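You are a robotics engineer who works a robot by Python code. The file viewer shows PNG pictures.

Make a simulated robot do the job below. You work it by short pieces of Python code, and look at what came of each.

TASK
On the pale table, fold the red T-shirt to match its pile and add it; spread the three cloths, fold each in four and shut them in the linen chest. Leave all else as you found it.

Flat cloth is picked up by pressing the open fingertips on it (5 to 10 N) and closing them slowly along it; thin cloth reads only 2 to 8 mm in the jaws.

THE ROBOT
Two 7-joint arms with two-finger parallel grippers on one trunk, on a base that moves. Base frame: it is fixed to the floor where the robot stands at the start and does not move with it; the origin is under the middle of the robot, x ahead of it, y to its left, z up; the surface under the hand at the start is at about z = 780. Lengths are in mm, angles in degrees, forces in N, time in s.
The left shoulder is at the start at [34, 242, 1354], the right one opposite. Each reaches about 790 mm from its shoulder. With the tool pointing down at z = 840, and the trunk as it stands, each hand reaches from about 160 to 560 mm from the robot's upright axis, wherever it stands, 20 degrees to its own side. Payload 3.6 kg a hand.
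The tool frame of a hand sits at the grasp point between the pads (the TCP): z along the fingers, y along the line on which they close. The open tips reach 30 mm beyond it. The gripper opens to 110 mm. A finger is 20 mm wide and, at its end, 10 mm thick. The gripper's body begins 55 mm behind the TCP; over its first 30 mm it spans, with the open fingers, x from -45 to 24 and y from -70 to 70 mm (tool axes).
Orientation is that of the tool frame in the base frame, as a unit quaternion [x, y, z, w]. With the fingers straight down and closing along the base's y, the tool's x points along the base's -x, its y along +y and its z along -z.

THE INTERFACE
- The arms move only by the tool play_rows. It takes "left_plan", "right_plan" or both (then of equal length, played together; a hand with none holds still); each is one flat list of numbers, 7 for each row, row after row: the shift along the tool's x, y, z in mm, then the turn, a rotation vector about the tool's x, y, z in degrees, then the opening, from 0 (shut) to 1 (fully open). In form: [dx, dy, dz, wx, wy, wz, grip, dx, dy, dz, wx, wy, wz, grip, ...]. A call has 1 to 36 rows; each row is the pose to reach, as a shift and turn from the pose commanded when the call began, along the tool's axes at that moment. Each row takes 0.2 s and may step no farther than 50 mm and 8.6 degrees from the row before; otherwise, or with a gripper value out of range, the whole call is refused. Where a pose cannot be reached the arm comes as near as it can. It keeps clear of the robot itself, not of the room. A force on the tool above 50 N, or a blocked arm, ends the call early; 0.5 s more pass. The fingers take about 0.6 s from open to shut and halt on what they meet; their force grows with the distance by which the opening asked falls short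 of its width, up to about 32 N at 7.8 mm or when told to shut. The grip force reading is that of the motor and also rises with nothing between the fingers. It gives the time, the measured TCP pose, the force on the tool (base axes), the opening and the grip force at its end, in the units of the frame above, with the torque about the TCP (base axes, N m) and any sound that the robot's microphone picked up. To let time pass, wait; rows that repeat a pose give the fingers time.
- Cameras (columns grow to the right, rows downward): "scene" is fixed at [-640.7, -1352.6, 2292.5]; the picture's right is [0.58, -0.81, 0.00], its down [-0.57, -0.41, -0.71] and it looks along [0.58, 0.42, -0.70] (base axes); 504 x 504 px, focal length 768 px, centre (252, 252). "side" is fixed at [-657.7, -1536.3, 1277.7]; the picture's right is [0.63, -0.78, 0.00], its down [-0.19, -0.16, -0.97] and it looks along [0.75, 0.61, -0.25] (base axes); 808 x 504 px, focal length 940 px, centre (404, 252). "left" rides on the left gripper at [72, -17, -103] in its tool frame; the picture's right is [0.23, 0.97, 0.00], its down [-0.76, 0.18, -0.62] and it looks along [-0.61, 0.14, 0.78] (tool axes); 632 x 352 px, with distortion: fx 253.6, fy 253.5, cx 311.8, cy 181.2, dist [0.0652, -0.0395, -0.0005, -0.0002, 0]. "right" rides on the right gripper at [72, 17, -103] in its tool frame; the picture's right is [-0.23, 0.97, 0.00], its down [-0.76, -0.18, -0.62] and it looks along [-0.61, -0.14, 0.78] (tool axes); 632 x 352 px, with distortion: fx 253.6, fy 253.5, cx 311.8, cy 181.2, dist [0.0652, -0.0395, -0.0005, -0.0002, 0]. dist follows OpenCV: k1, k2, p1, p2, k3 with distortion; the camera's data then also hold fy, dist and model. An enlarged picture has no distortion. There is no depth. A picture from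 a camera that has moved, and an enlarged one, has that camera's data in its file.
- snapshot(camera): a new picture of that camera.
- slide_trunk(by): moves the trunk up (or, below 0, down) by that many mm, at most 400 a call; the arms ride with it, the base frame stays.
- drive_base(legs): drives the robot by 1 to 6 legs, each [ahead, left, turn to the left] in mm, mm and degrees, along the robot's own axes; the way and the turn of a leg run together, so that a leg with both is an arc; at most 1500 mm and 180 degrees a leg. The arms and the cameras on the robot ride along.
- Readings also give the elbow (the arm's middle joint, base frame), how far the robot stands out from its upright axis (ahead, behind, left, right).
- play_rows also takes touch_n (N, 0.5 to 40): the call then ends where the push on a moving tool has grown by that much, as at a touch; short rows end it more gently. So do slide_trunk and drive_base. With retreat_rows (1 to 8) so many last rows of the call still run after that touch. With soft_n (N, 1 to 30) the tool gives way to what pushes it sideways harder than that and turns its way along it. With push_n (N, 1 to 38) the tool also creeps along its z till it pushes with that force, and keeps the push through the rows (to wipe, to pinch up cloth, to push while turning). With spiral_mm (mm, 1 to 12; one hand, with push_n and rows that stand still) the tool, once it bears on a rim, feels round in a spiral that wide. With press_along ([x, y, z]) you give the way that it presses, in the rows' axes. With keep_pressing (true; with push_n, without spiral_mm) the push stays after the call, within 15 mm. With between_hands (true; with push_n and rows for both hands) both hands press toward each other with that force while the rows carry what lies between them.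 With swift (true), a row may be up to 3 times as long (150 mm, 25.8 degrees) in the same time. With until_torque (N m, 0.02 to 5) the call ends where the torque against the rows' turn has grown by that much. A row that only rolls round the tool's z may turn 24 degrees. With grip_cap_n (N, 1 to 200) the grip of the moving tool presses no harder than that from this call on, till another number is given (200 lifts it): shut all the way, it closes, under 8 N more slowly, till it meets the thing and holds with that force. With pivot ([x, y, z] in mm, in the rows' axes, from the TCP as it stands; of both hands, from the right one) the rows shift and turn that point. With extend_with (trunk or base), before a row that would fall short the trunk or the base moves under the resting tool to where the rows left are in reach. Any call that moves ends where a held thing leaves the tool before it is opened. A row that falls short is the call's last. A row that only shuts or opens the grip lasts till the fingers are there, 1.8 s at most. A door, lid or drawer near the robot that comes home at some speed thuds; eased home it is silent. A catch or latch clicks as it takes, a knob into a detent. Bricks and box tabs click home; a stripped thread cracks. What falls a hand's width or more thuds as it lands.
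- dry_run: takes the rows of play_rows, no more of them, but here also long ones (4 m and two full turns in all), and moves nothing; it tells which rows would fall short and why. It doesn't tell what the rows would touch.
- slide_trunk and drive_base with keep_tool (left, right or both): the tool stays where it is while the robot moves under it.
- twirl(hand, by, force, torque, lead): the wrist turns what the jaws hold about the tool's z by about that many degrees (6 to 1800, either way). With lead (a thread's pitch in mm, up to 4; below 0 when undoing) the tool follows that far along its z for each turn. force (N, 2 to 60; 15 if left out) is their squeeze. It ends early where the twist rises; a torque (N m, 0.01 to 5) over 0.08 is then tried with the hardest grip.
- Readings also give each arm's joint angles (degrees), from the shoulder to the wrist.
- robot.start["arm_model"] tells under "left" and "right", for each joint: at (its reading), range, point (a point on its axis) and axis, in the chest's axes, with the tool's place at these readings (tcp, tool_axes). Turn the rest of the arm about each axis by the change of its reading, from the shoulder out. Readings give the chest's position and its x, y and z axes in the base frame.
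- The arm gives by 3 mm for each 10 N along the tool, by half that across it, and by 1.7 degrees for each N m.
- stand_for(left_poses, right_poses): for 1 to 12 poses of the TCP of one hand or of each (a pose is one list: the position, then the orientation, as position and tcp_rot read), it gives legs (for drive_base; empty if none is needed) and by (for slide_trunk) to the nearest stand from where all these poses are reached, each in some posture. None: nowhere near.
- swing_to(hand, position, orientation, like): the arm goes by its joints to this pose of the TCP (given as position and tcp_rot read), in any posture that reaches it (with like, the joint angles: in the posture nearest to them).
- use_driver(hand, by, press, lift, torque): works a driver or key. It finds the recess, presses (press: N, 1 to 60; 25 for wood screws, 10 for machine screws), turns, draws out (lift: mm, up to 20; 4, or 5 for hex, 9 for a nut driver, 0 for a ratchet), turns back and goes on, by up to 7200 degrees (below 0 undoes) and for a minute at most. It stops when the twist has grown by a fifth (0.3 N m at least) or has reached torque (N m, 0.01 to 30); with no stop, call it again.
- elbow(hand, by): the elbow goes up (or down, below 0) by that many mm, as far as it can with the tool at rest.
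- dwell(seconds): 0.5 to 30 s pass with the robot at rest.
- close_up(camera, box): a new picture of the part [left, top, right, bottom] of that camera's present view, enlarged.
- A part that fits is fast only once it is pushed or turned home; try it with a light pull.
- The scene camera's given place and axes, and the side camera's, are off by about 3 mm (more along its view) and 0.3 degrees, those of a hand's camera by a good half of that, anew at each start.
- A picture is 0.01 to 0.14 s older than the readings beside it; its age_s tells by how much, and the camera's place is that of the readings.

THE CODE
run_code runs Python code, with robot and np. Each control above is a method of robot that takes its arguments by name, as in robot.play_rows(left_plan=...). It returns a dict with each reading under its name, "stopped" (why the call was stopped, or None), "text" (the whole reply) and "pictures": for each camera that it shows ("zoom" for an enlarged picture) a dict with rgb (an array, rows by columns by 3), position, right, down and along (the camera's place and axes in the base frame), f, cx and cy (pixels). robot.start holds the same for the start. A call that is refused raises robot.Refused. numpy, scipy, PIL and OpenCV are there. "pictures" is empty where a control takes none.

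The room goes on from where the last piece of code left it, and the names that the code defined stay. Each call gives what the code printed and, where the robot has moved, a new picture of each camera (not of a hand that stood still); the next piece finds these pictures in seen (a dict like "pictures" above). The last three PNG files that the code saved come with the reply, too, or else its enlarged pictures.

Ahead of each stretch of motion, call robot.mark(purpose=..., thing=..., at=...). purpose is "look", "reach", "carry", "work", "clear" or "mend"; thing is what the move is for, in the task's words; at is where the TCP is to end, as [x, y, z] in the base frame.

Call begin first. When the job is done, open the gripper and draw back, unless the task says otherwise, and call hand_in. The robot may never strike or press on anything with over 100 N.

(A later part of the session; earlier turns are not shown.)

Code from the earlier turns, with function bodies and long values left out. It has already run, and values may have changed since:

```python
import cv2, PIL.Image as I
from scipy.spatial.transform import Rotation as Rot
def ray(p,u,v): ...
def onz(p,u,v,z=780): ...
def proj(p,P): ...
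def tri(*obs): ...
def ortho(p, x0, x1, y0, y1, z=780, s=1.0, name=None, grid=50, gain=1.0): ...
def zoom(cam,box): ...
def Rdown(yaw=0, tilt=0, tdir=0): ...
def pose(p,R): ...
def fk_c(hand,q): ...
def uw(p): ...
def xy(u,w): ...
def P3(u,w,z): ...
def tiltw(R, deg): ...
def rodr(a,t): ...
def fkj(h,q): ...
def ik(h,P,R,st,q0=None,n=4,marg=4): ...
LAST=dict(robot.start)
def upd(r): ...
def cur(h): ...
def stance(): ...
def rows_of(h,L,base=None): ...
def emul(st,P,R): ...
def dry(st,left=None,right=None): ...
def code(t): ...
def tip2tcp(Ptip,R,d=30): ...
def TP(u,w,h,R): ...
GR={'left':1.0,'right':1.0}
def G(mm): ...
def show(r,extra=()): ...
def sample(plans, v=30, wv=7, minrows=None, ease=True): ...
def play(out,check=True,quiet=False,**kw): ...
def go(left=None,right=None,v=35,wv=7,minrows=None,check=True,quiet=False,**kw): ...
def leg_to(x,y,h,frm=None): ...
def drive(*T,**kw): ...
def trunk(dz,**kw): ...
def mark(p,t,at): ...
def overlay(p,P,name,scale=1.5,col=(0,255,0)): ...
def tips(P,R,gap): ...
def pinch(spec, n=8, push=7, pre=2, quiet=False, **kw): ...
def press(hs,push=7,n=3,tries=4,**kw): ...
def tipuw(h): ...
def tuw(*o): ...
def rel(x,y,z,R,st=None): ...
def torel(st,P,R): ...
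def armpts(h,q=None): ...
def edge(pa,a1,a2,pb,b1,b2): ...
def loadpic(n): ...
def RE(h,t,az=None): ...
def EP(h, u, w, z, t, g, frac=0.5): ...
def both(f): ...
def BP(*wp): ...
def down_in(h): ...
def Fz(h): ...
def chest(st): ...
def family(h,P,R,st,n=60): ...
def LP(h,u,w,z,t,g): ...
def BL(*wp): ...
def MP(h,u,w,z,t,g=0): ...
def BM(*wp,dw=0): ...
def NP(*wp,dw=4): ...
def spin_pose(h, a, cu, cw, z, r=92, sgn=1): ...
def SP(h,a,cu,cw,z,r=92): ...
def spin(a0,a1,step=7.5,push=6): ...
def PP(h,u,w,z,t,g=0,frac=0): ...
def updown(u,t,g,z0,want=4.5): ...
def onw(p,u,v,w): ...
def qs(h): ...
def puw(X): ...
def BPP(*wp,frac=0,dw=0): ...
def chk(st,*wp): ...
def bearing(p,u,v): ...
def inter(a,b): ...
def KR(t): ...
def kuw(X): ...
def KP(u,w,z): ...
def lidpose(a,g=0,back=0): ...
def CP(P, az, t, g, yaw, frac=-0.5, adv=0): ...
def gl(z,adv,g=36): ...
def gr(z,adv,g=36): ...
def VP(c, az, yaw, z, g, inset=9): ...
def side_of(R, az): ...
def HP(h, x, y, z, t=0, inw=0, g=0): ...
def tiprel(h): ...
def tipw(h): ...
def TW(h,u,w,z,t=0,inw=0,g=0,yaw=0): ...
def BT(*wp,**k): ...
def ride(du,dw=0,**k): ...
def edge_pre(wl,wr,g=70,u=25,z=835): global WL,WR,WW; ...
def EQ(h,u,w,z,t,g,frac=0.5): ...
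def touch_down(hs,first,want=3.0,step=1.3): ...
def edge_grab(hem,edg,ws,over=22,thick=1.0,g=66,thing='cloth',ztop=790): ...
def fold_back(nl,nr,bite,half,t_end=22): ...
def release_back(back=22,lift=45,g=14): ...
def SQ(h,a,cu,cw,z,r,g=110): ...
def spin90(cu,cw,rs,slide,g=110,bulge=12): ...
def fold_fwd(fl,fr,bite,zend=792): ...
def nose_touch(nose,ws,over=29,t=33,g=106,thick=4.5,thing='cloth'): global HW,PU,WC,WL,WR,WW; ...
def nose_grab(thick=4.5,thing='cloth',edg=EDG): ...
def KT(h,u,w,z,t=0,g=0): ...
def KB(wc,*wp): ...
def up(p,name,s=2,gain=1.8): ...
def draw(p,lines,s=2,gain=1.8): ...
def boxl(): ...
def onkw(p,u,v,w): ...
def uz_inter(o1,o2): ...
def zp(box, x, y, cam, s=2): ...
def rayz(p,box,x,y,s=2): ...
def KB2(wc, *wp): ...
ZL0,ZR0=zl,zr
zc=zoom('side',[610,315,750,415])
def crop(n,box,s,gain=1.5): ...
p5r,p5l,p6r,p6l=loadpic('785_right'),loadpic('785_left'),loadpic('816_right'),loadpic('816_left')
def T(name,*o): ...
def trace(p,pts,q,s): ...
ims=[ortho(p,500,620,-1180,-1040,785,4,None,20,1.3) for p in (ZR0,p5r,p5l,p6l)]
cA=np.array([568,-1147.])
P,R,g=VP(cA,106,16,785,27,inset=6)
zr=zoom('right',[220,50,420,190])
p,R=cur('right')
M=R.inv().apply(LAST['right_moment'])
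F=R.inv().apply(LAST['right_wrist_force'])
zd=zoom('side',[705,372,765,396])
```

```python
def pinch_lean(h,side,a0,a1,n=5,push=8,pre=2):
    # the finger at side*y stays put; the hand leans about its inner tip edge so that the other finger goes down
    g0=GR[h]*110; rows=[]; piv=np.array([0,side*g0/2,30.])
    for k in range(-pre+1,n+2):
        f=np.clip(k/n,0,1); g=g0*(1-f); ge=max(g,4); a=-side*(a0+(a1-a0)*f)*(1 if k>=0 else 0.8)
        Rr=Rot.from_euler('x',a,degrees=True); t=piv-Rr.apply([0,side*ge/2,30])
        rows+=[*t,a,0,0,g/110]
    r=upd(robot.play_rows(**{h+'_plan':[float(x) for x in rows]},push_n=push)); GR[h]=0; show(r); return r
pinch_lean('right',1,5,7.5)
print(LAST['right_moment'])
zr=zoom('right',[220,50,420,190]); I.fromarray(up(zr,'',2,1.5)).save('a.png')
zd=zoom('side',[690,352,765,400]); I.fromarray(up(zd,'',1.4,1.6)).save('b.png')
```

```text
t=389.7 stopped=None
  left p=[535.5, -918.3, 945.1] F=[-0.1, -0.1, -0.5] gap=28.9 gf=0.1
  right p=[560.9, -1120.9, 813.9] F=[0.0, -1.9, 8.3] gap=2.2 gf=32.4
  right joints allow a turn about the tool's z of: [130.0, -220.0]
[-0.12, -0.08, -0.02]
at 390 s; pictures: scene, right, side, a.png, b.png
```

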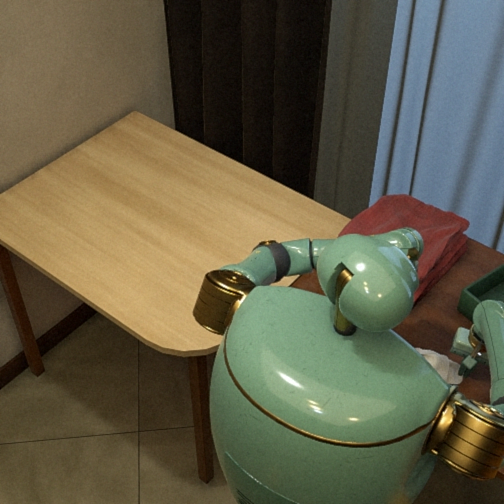

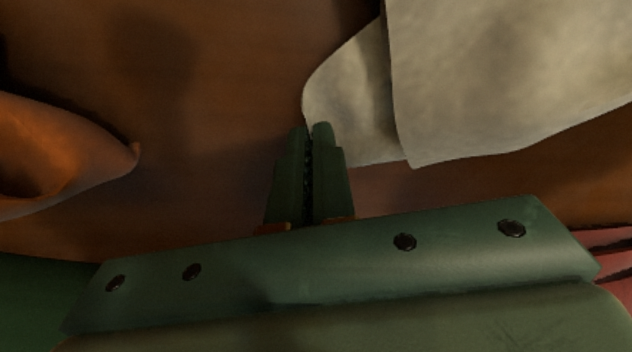

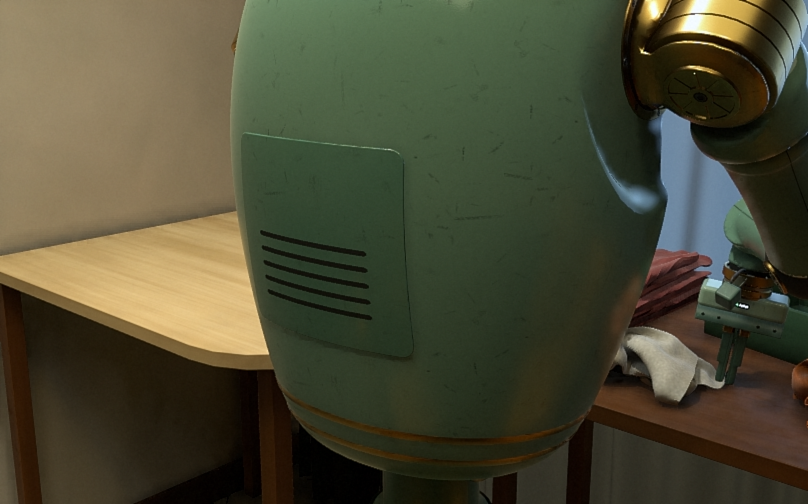

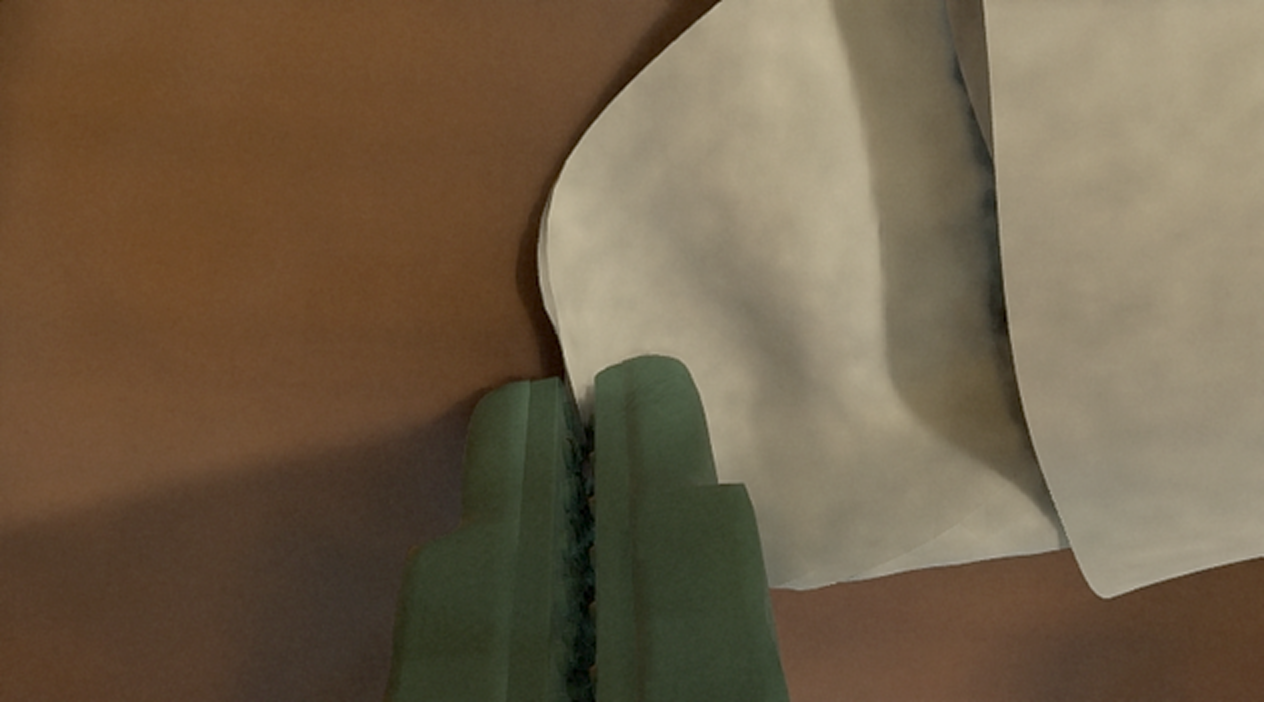

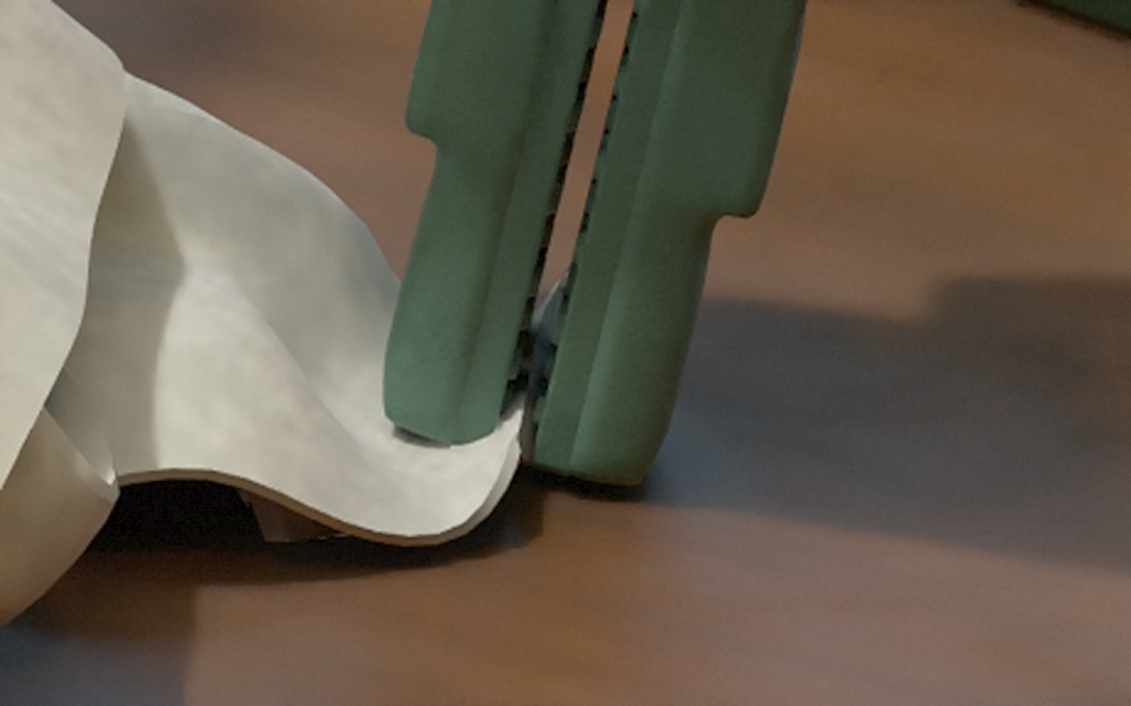

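```python
p,R=cur('right')
mark('carry','white cloth',(510,-1090,1130))
go(right=[(p+[-2,4,35],R),(np.array([535,-1100,980.]),Rdown(50,6,0)),(np.array([505,-1095,1125.]),Rdown(90,14,0))],v=[18,34,38])
pL=robot.snapshot(camera='left')['pictures']['left']; I.fromarray(up(pL,'',2,1.5)).save('a.png')
zd=zoom('side',[590,130,808,420]); I.fromarray(up(zd,'',1.6,1.6)).save('b.png')
```

```text
t=392.8 stopped=None
  left p=[536.1, -918.1, 944.6] F=[0.0, 0.0, -0.4] gap=28.9 gf=0.1
  right p=[504.2, -1096.9, 1122.0] F=[0.0, -0.7, -0.5] gap=2.2 gf=32.2
  right joints allow a turn about the tool's z of: [190.0, -220.0]
at 393 s; pictures: scene, right, side, a.png, b.png
```

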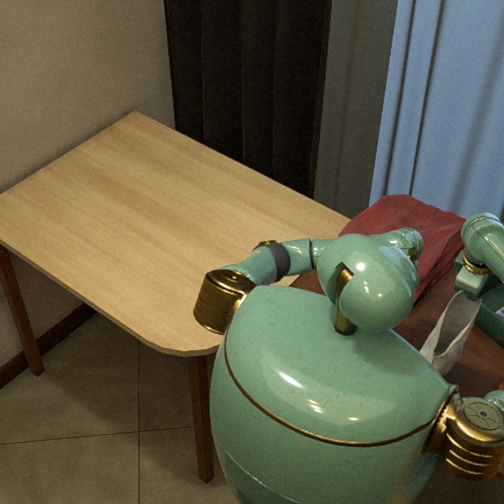

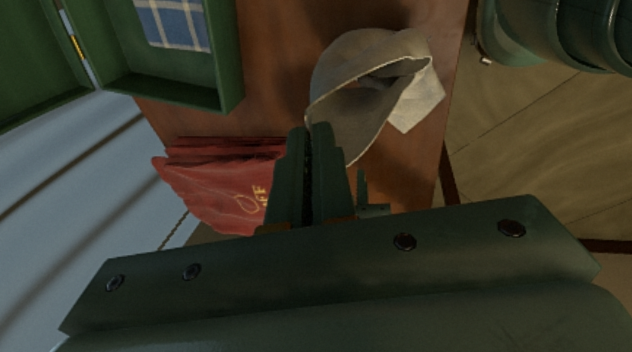

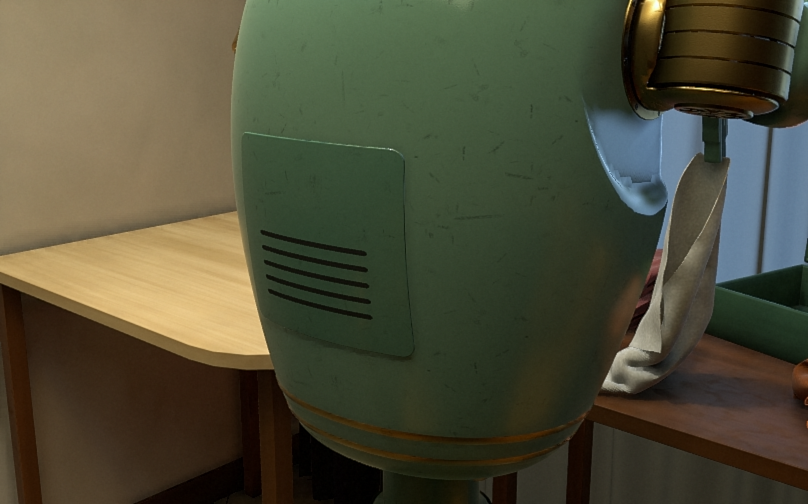

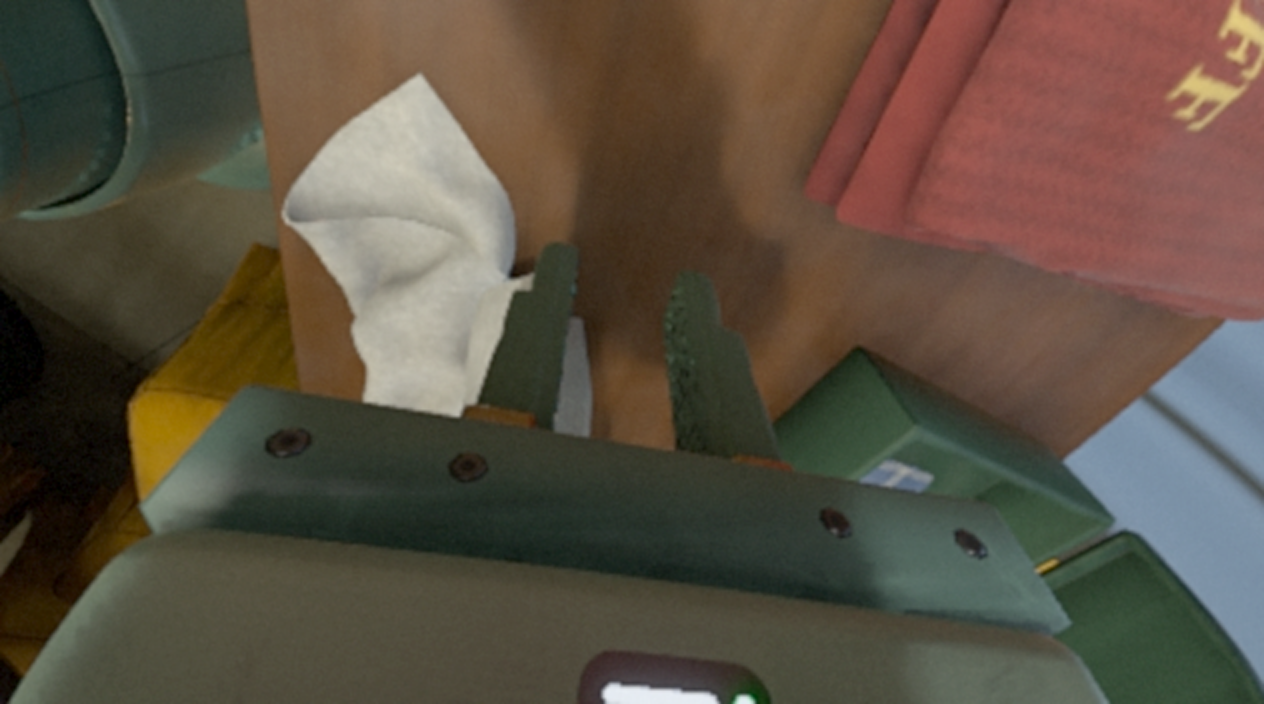

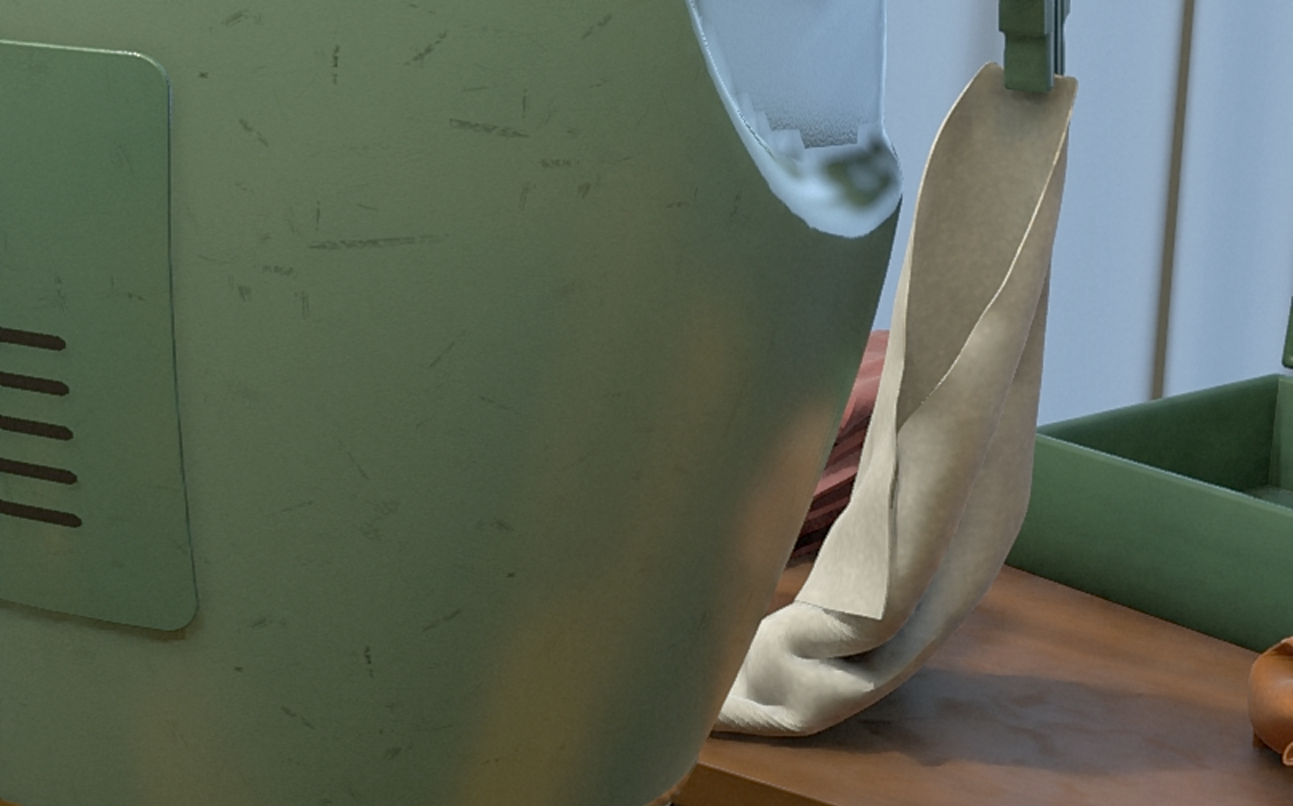

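```python
ZS1=zd; PL1=pL
zr=zoom('right',[290,15,460,175]); I.fromarray(up(zr,'',2.5,1.7)).save('a.png')
zs=zoom('scene',[405,280,495,385]); I.fromarray(up(zs,'',2,1.6)).save('b.png')
ze=zoom('side',[595,290,725,405]); I.fromarray(up(ze,'',1.8,1.6)).save('c.png')
```

```text
at 395 s; pictures: a.png, b.png, c.png
```

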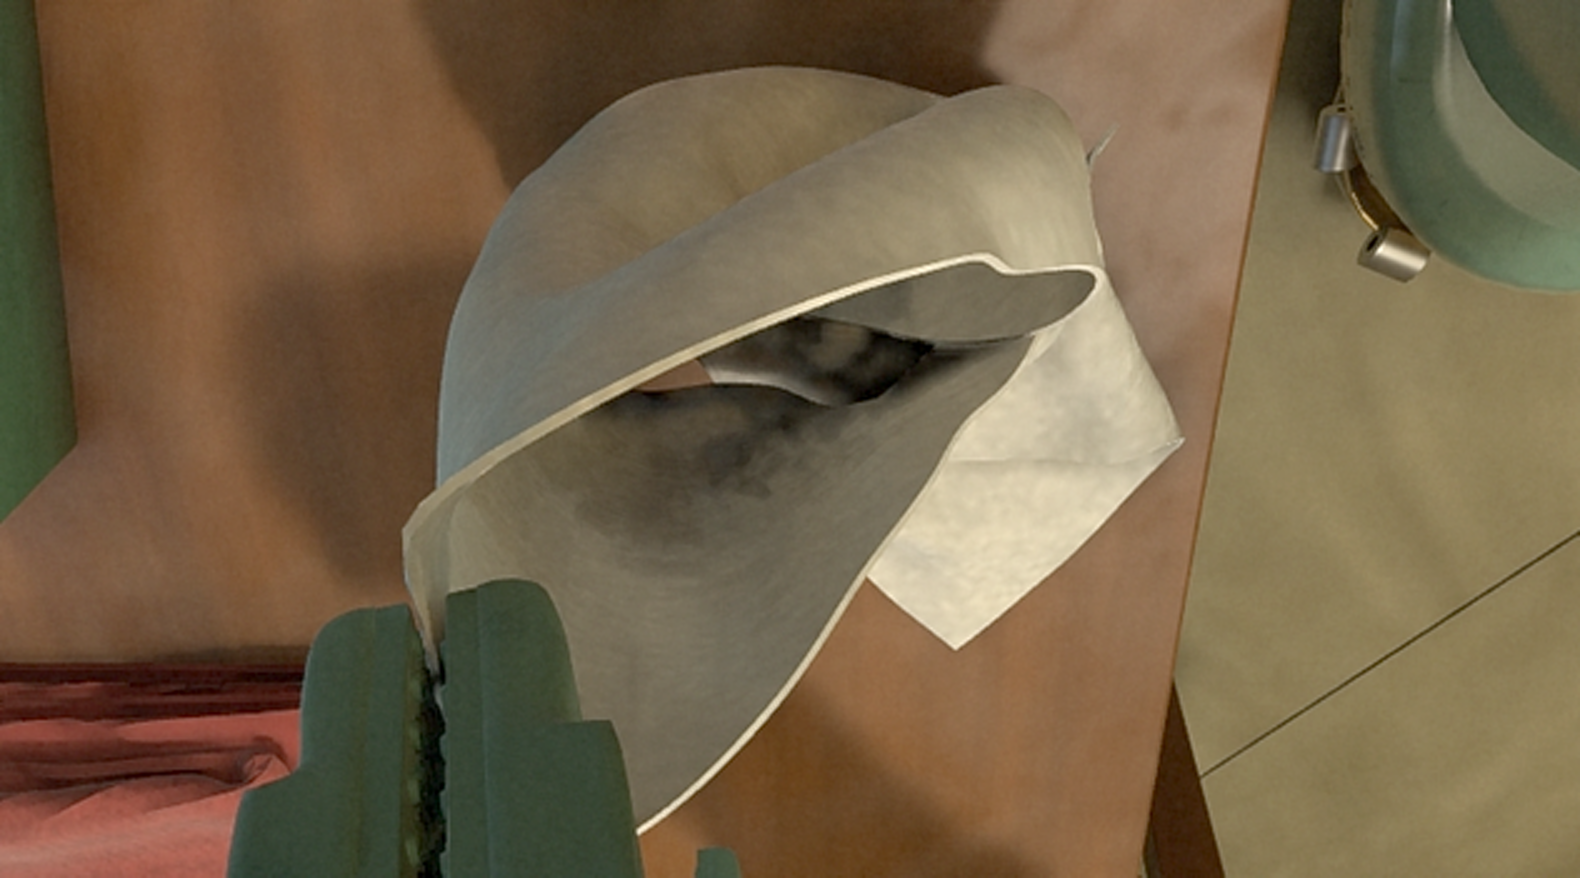

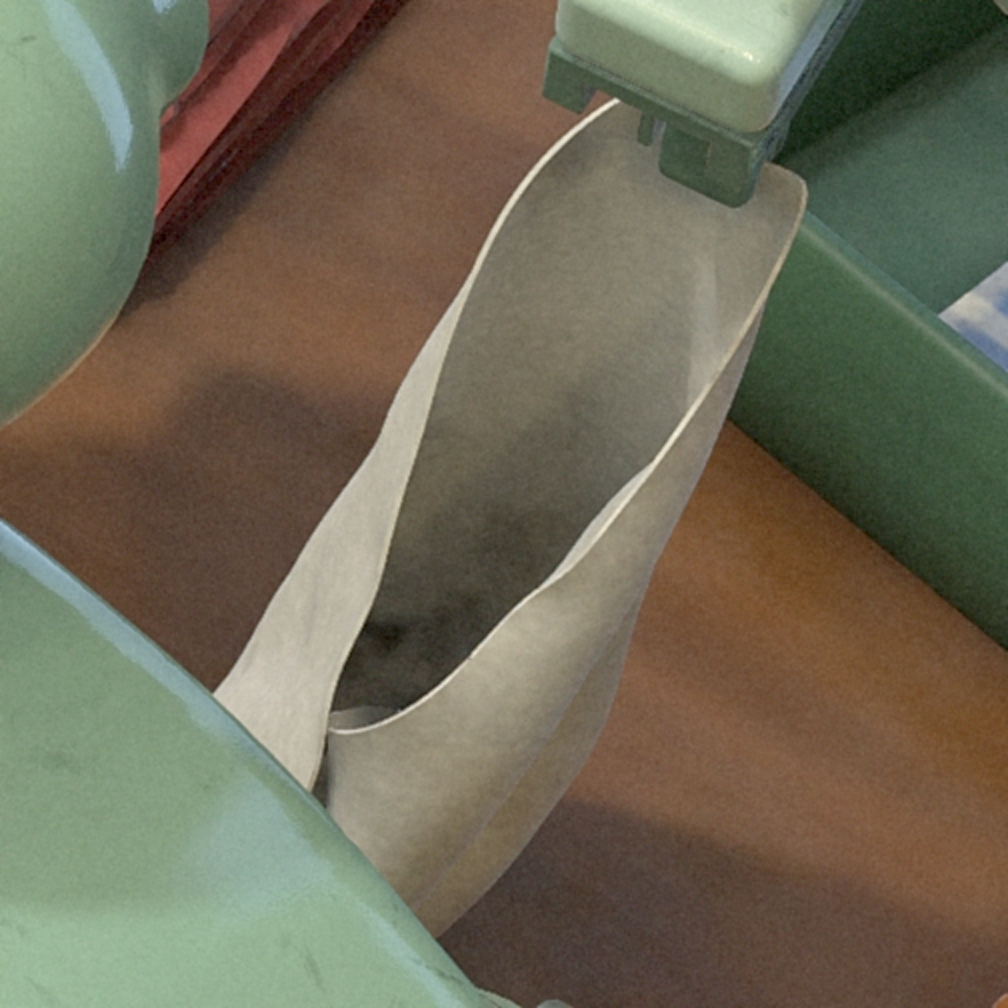

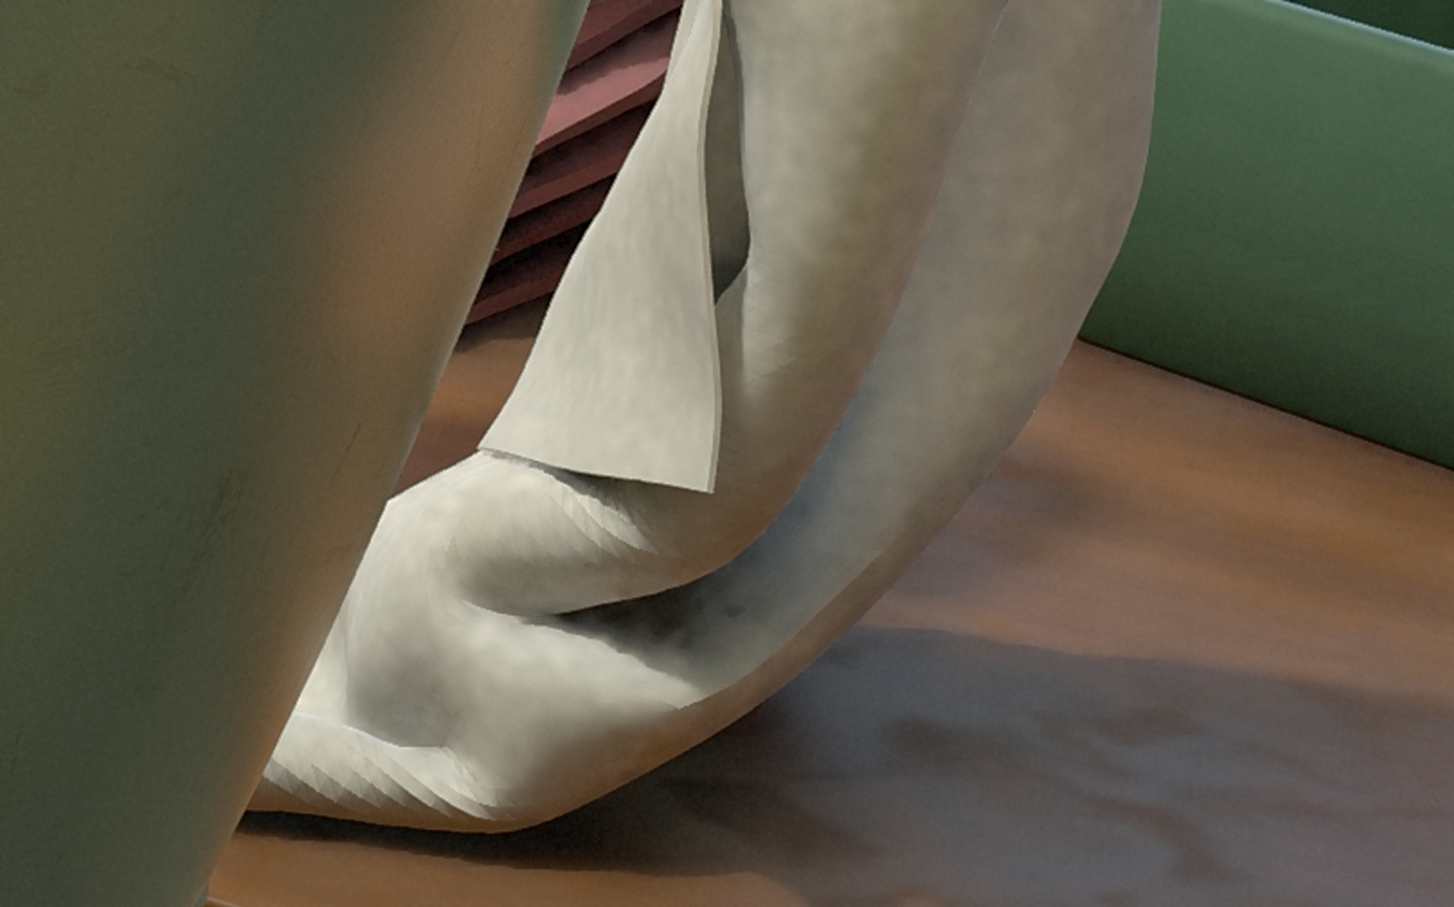

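```python
Dc=T('D',(ze,713/1.8,491/1.8),(zr,1115/2.5,130/2.5))
mark('carry','white cloth',(235,-285,1375))
trunk(150)
print(cur('left')[0],cur('right')[0])
zd=zoom('side',[560,0,808,400]); I.fromarray(up(zd,'',1.6,1.6)).save('b.png')
zr=zoom('right',[270,15,460,175]); I.fromarray(up(zr,'',2,1.7)).save('a.png')
```

```text
D [  422.6 -1078.2   858.3] [0.9 0.9]
trunk (26.4, -1009.9, 0.1, 149.19999999999982) None
[ 536.6 -918.2 1198.2] [  504.7 -1097.6  1375.1]
at 399 s; pictures: scene, right, left, side, b.png, a.png
```

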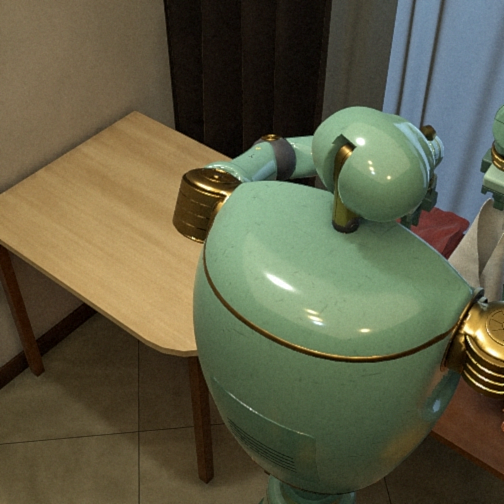

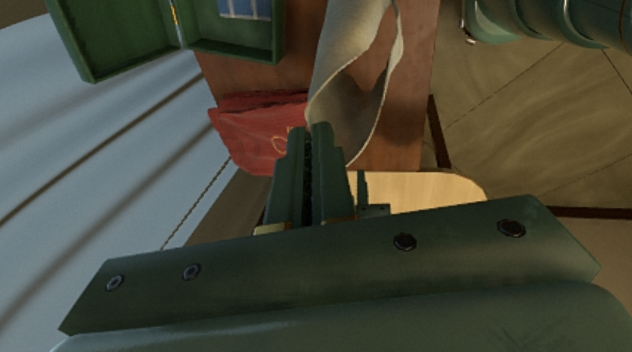

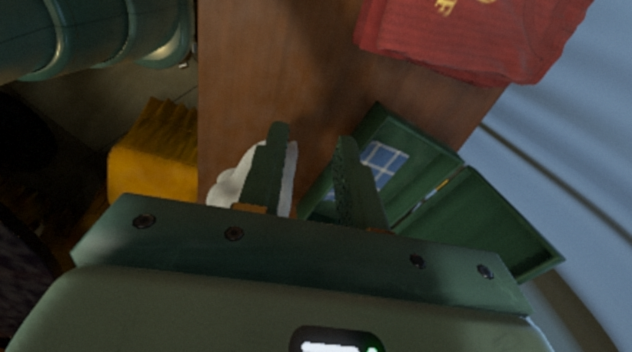

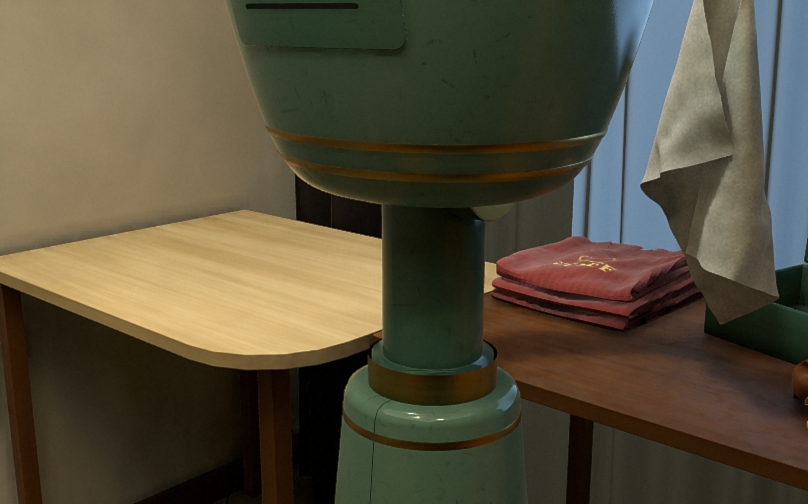

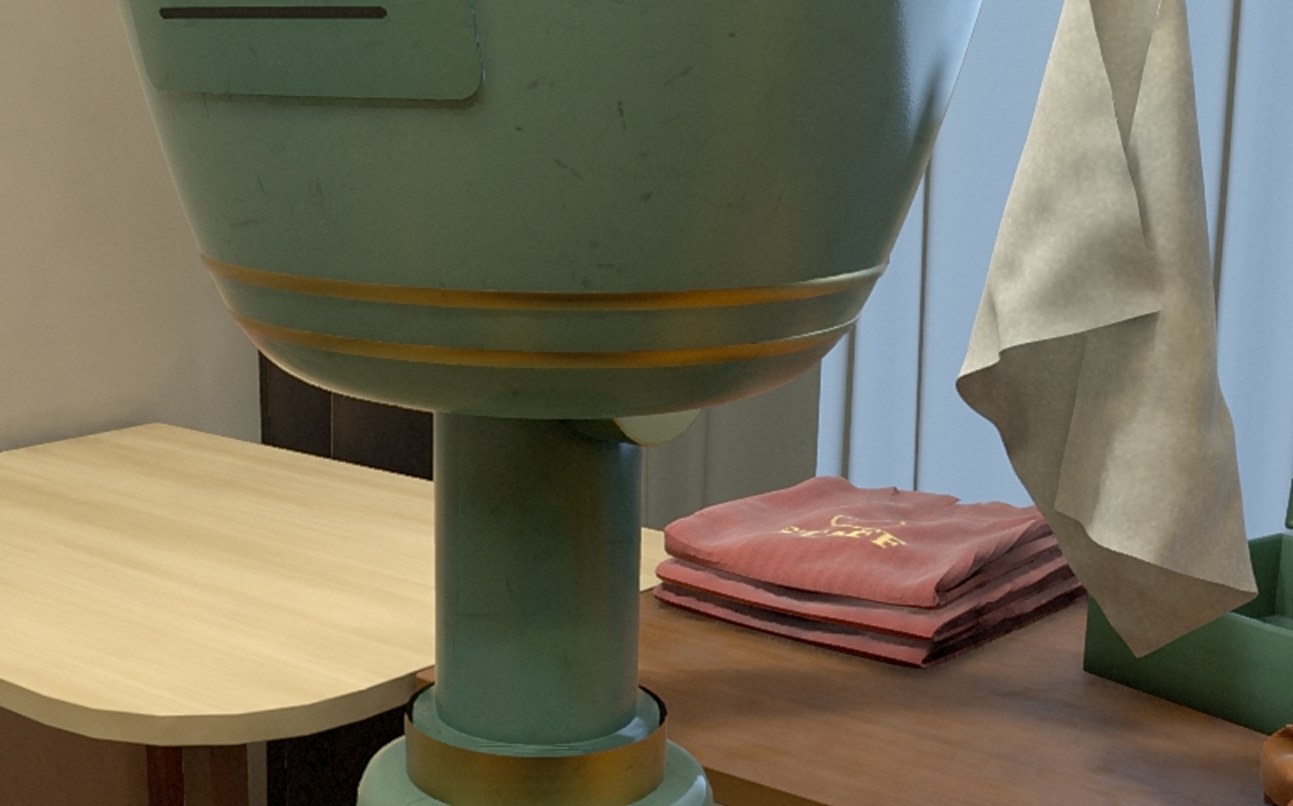

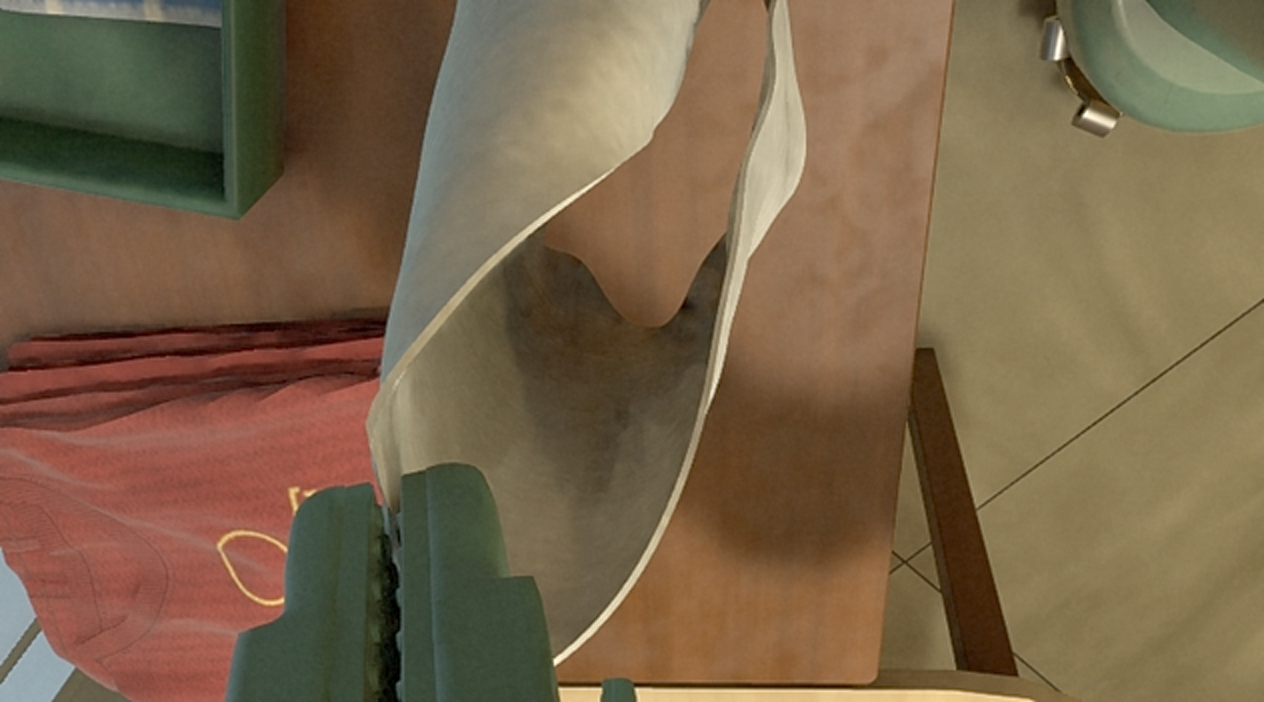

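```python
drive((-120,-700,-3),(-245,-190,-3))
print(cur('left')[0],cur('right')[0],LAST['left_elbow'],LAST['right_elbow'])
zd=zoom('side',[60,0,330,290]); I.fromarray(up(zd,'',1.6,1.6)).save('a.png')
zs=zoom('scene',[0,130,160,310]); I.fromarray(up(zs,'',2,1.6)).save('b.png')
zr=zoom('right',[270,0,460,160]); I.fromarray(up(zr,'',2,1.7)).save('c.png')
```

```text
base [-245.4, -191.9, -3.0] stopped None [560.0, 310.0, 390.0, 410.0]
[ 265.9 -123.6 1199. ] [ 224.9 -301.  1376.2] [71.1, 106.9, 1386.2] [49.8, -559.0, 1538.0]
at 410 s; pictures: scene, right, left, side, a.png, b.png, c.png
```

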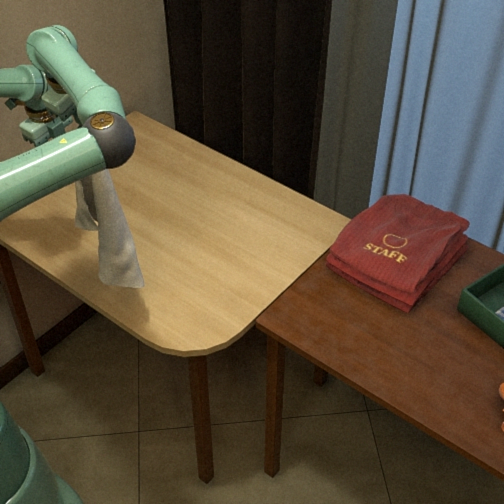

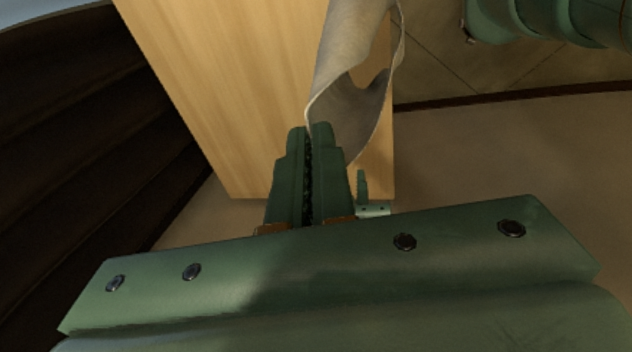

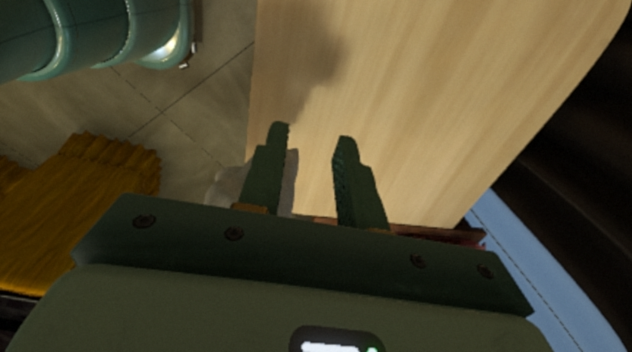

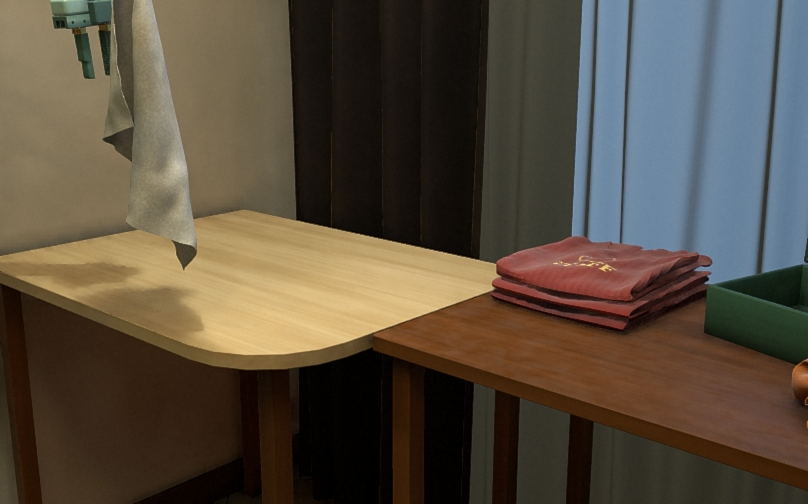

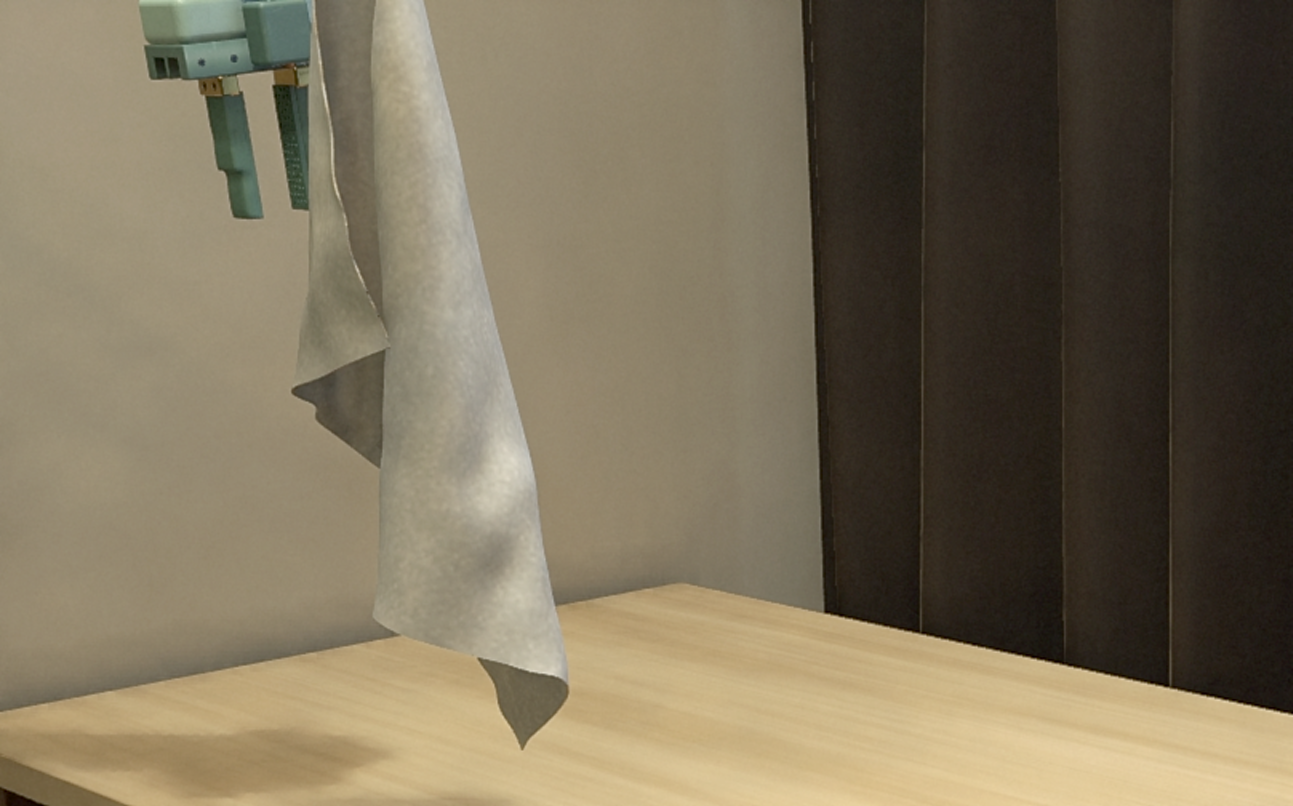

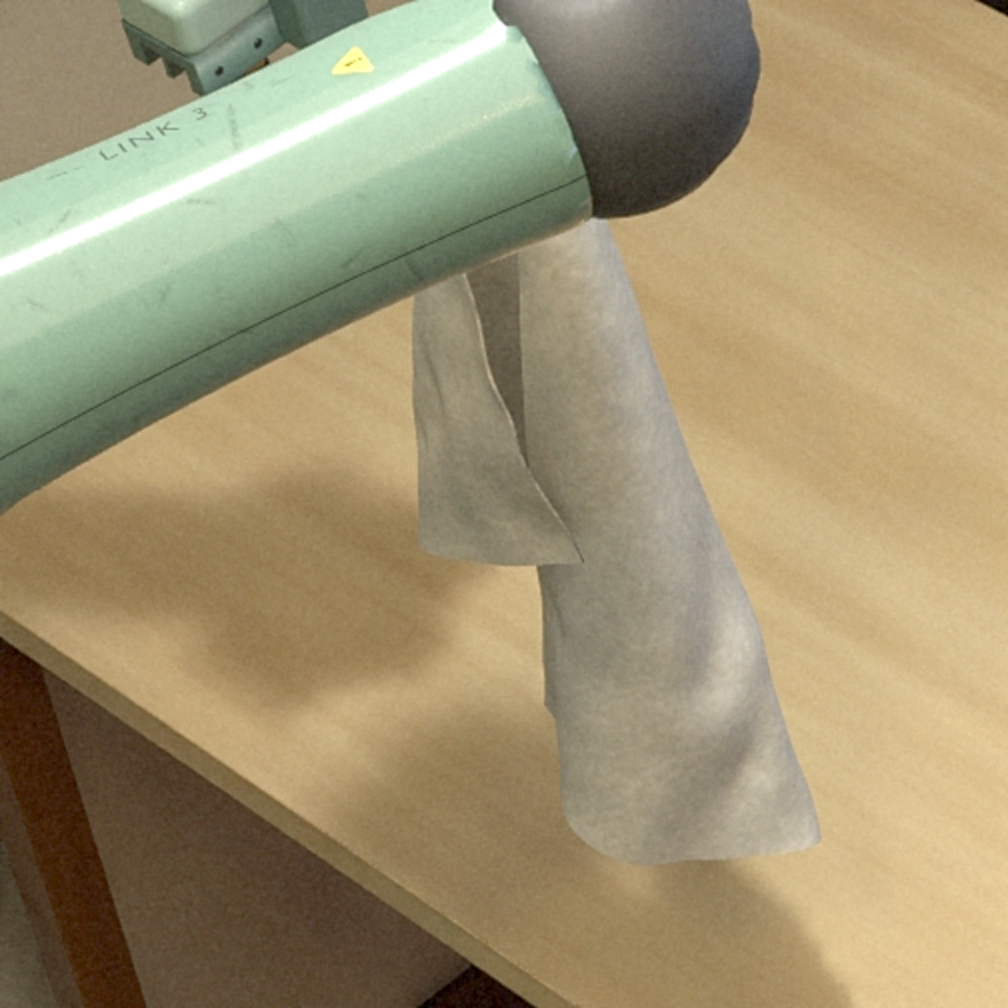

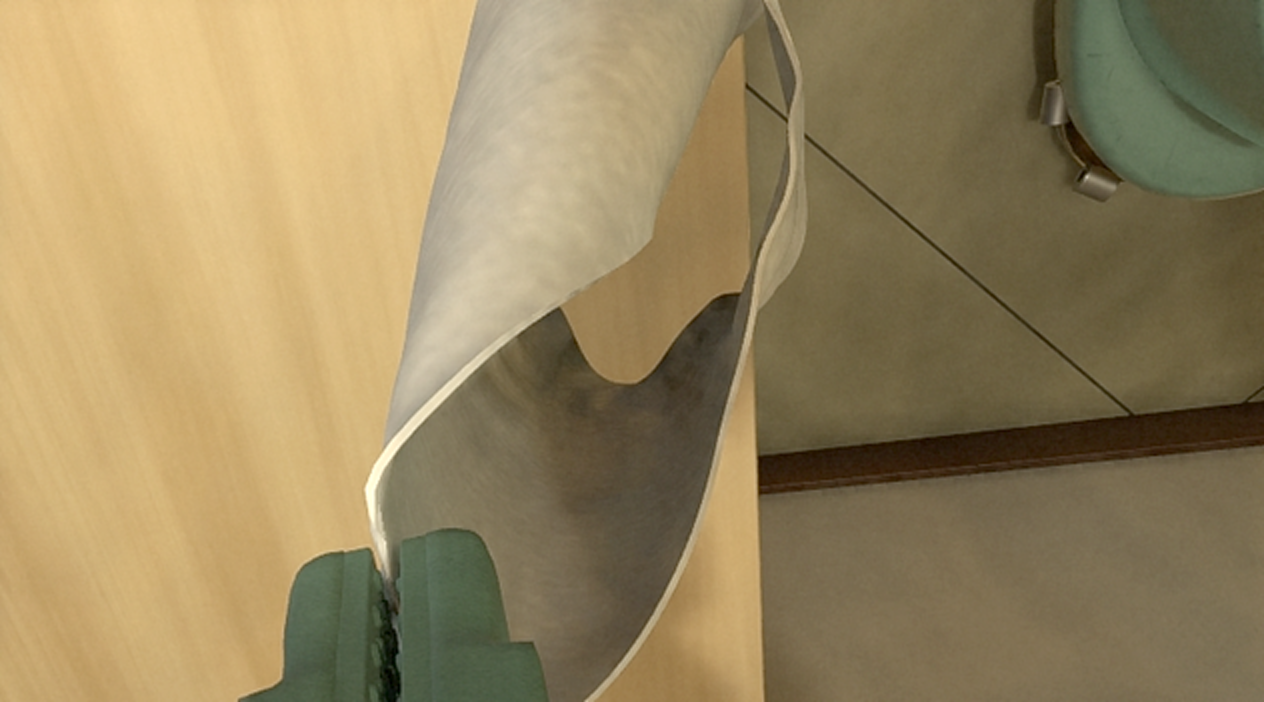

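```python
Dc=T('D',(zd,388/1.6,347/1.6),(zs,583/2,562/2))
def curve_tri(p,pts,q,qpts,sp,sq):
    # for each point of p, the nearest crossing with the polyline in q
    Q=np.array(qpts,float); Q=np.vstack([np.linspace(Q[i],Q[i+1],30) for i in range(len(Q)-1)]); out=[]
    for x,y in pts:
        best=min(((tri((p,x/sp,y/sp),(q,a/sq,b/sq))) for a,b in Q),key=lambda t:t[1].sum()); out.append(best[0]); print((x,y),best[0].round(0),best[1])
    return np.array(out)
print('flap bottom'); FB=curve_tri(zd,[(360,358),(330,373),(295,389)],zs,[(583,562),(500,565),(440,560),(421,550)],1.6,2)
print('hem2'); H2=curve_tri(zs,[(560,520),(525,460),(490,375),(468,280)],zd,[(388,347),(372,300),(350,255),(338,195),(325,110),(315,20)],2,1.6)
print('roll bottom'); RB=curve_tri(zd,[(376,617),(400,634),(440,646),(480,657),(565,680)],zs,[(555,730),(566,815),(590,850),(640,863),(720,857),(810,850),(820,835)],1.6,2)
At=cur('right')[0]+cur('right')[1].apply([0,0,30]); print(At)
for b in RB: print('roll at D height',(At+(b-At)*(Dc[2]-At[2])/(b[2]-At[2])).round(0))
```

```text
D [ 194.8 -338.1 1114.3] [3.2 3.2]
flap bottom
(360, 358) [ 189. -315. 1107.] [0.1 0.1]
(330, 373) [ 185. -292. 1097.] [0. 0.]
(295, 389) [ 184. -258. 1086.] [0. 0.]
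hem2
(560, 520) [ 212. -311. 1110.] [1.4 1.4]
(525, 460) [ 219. -290. 1128.] [0. 0.]
(490, 375) [ 243. -248. 1136.] [0. 0.]
(468, 280) [ 301. -173. 1113.] [0. 0.]
roll bottom
(376, 617) [ 201. -295.  958.] [0. 0.]
(400, 634) [ 182. -344.  958.] [0.1 0.1]
(440, 646) [ 197. -358.  951.] [0.1 0.1]
(480, 657) [ 216. -368.  942.] [0. 0.]
(565, 680) [ 262. -383.  923.] [0. 0.]
[ 232.2 -301.2 1347.1]
roll at D height [ 213. -298. 1114.]
roll at D height [ 202. -327. 1114.]
roll at D height [ 212. -335. 1114.]
roll at D height [ 223. -339. 1114.]
roll at D height [ 249. -346. 1114.]
at 410 s; pictures: none, as the robot has not moved
```

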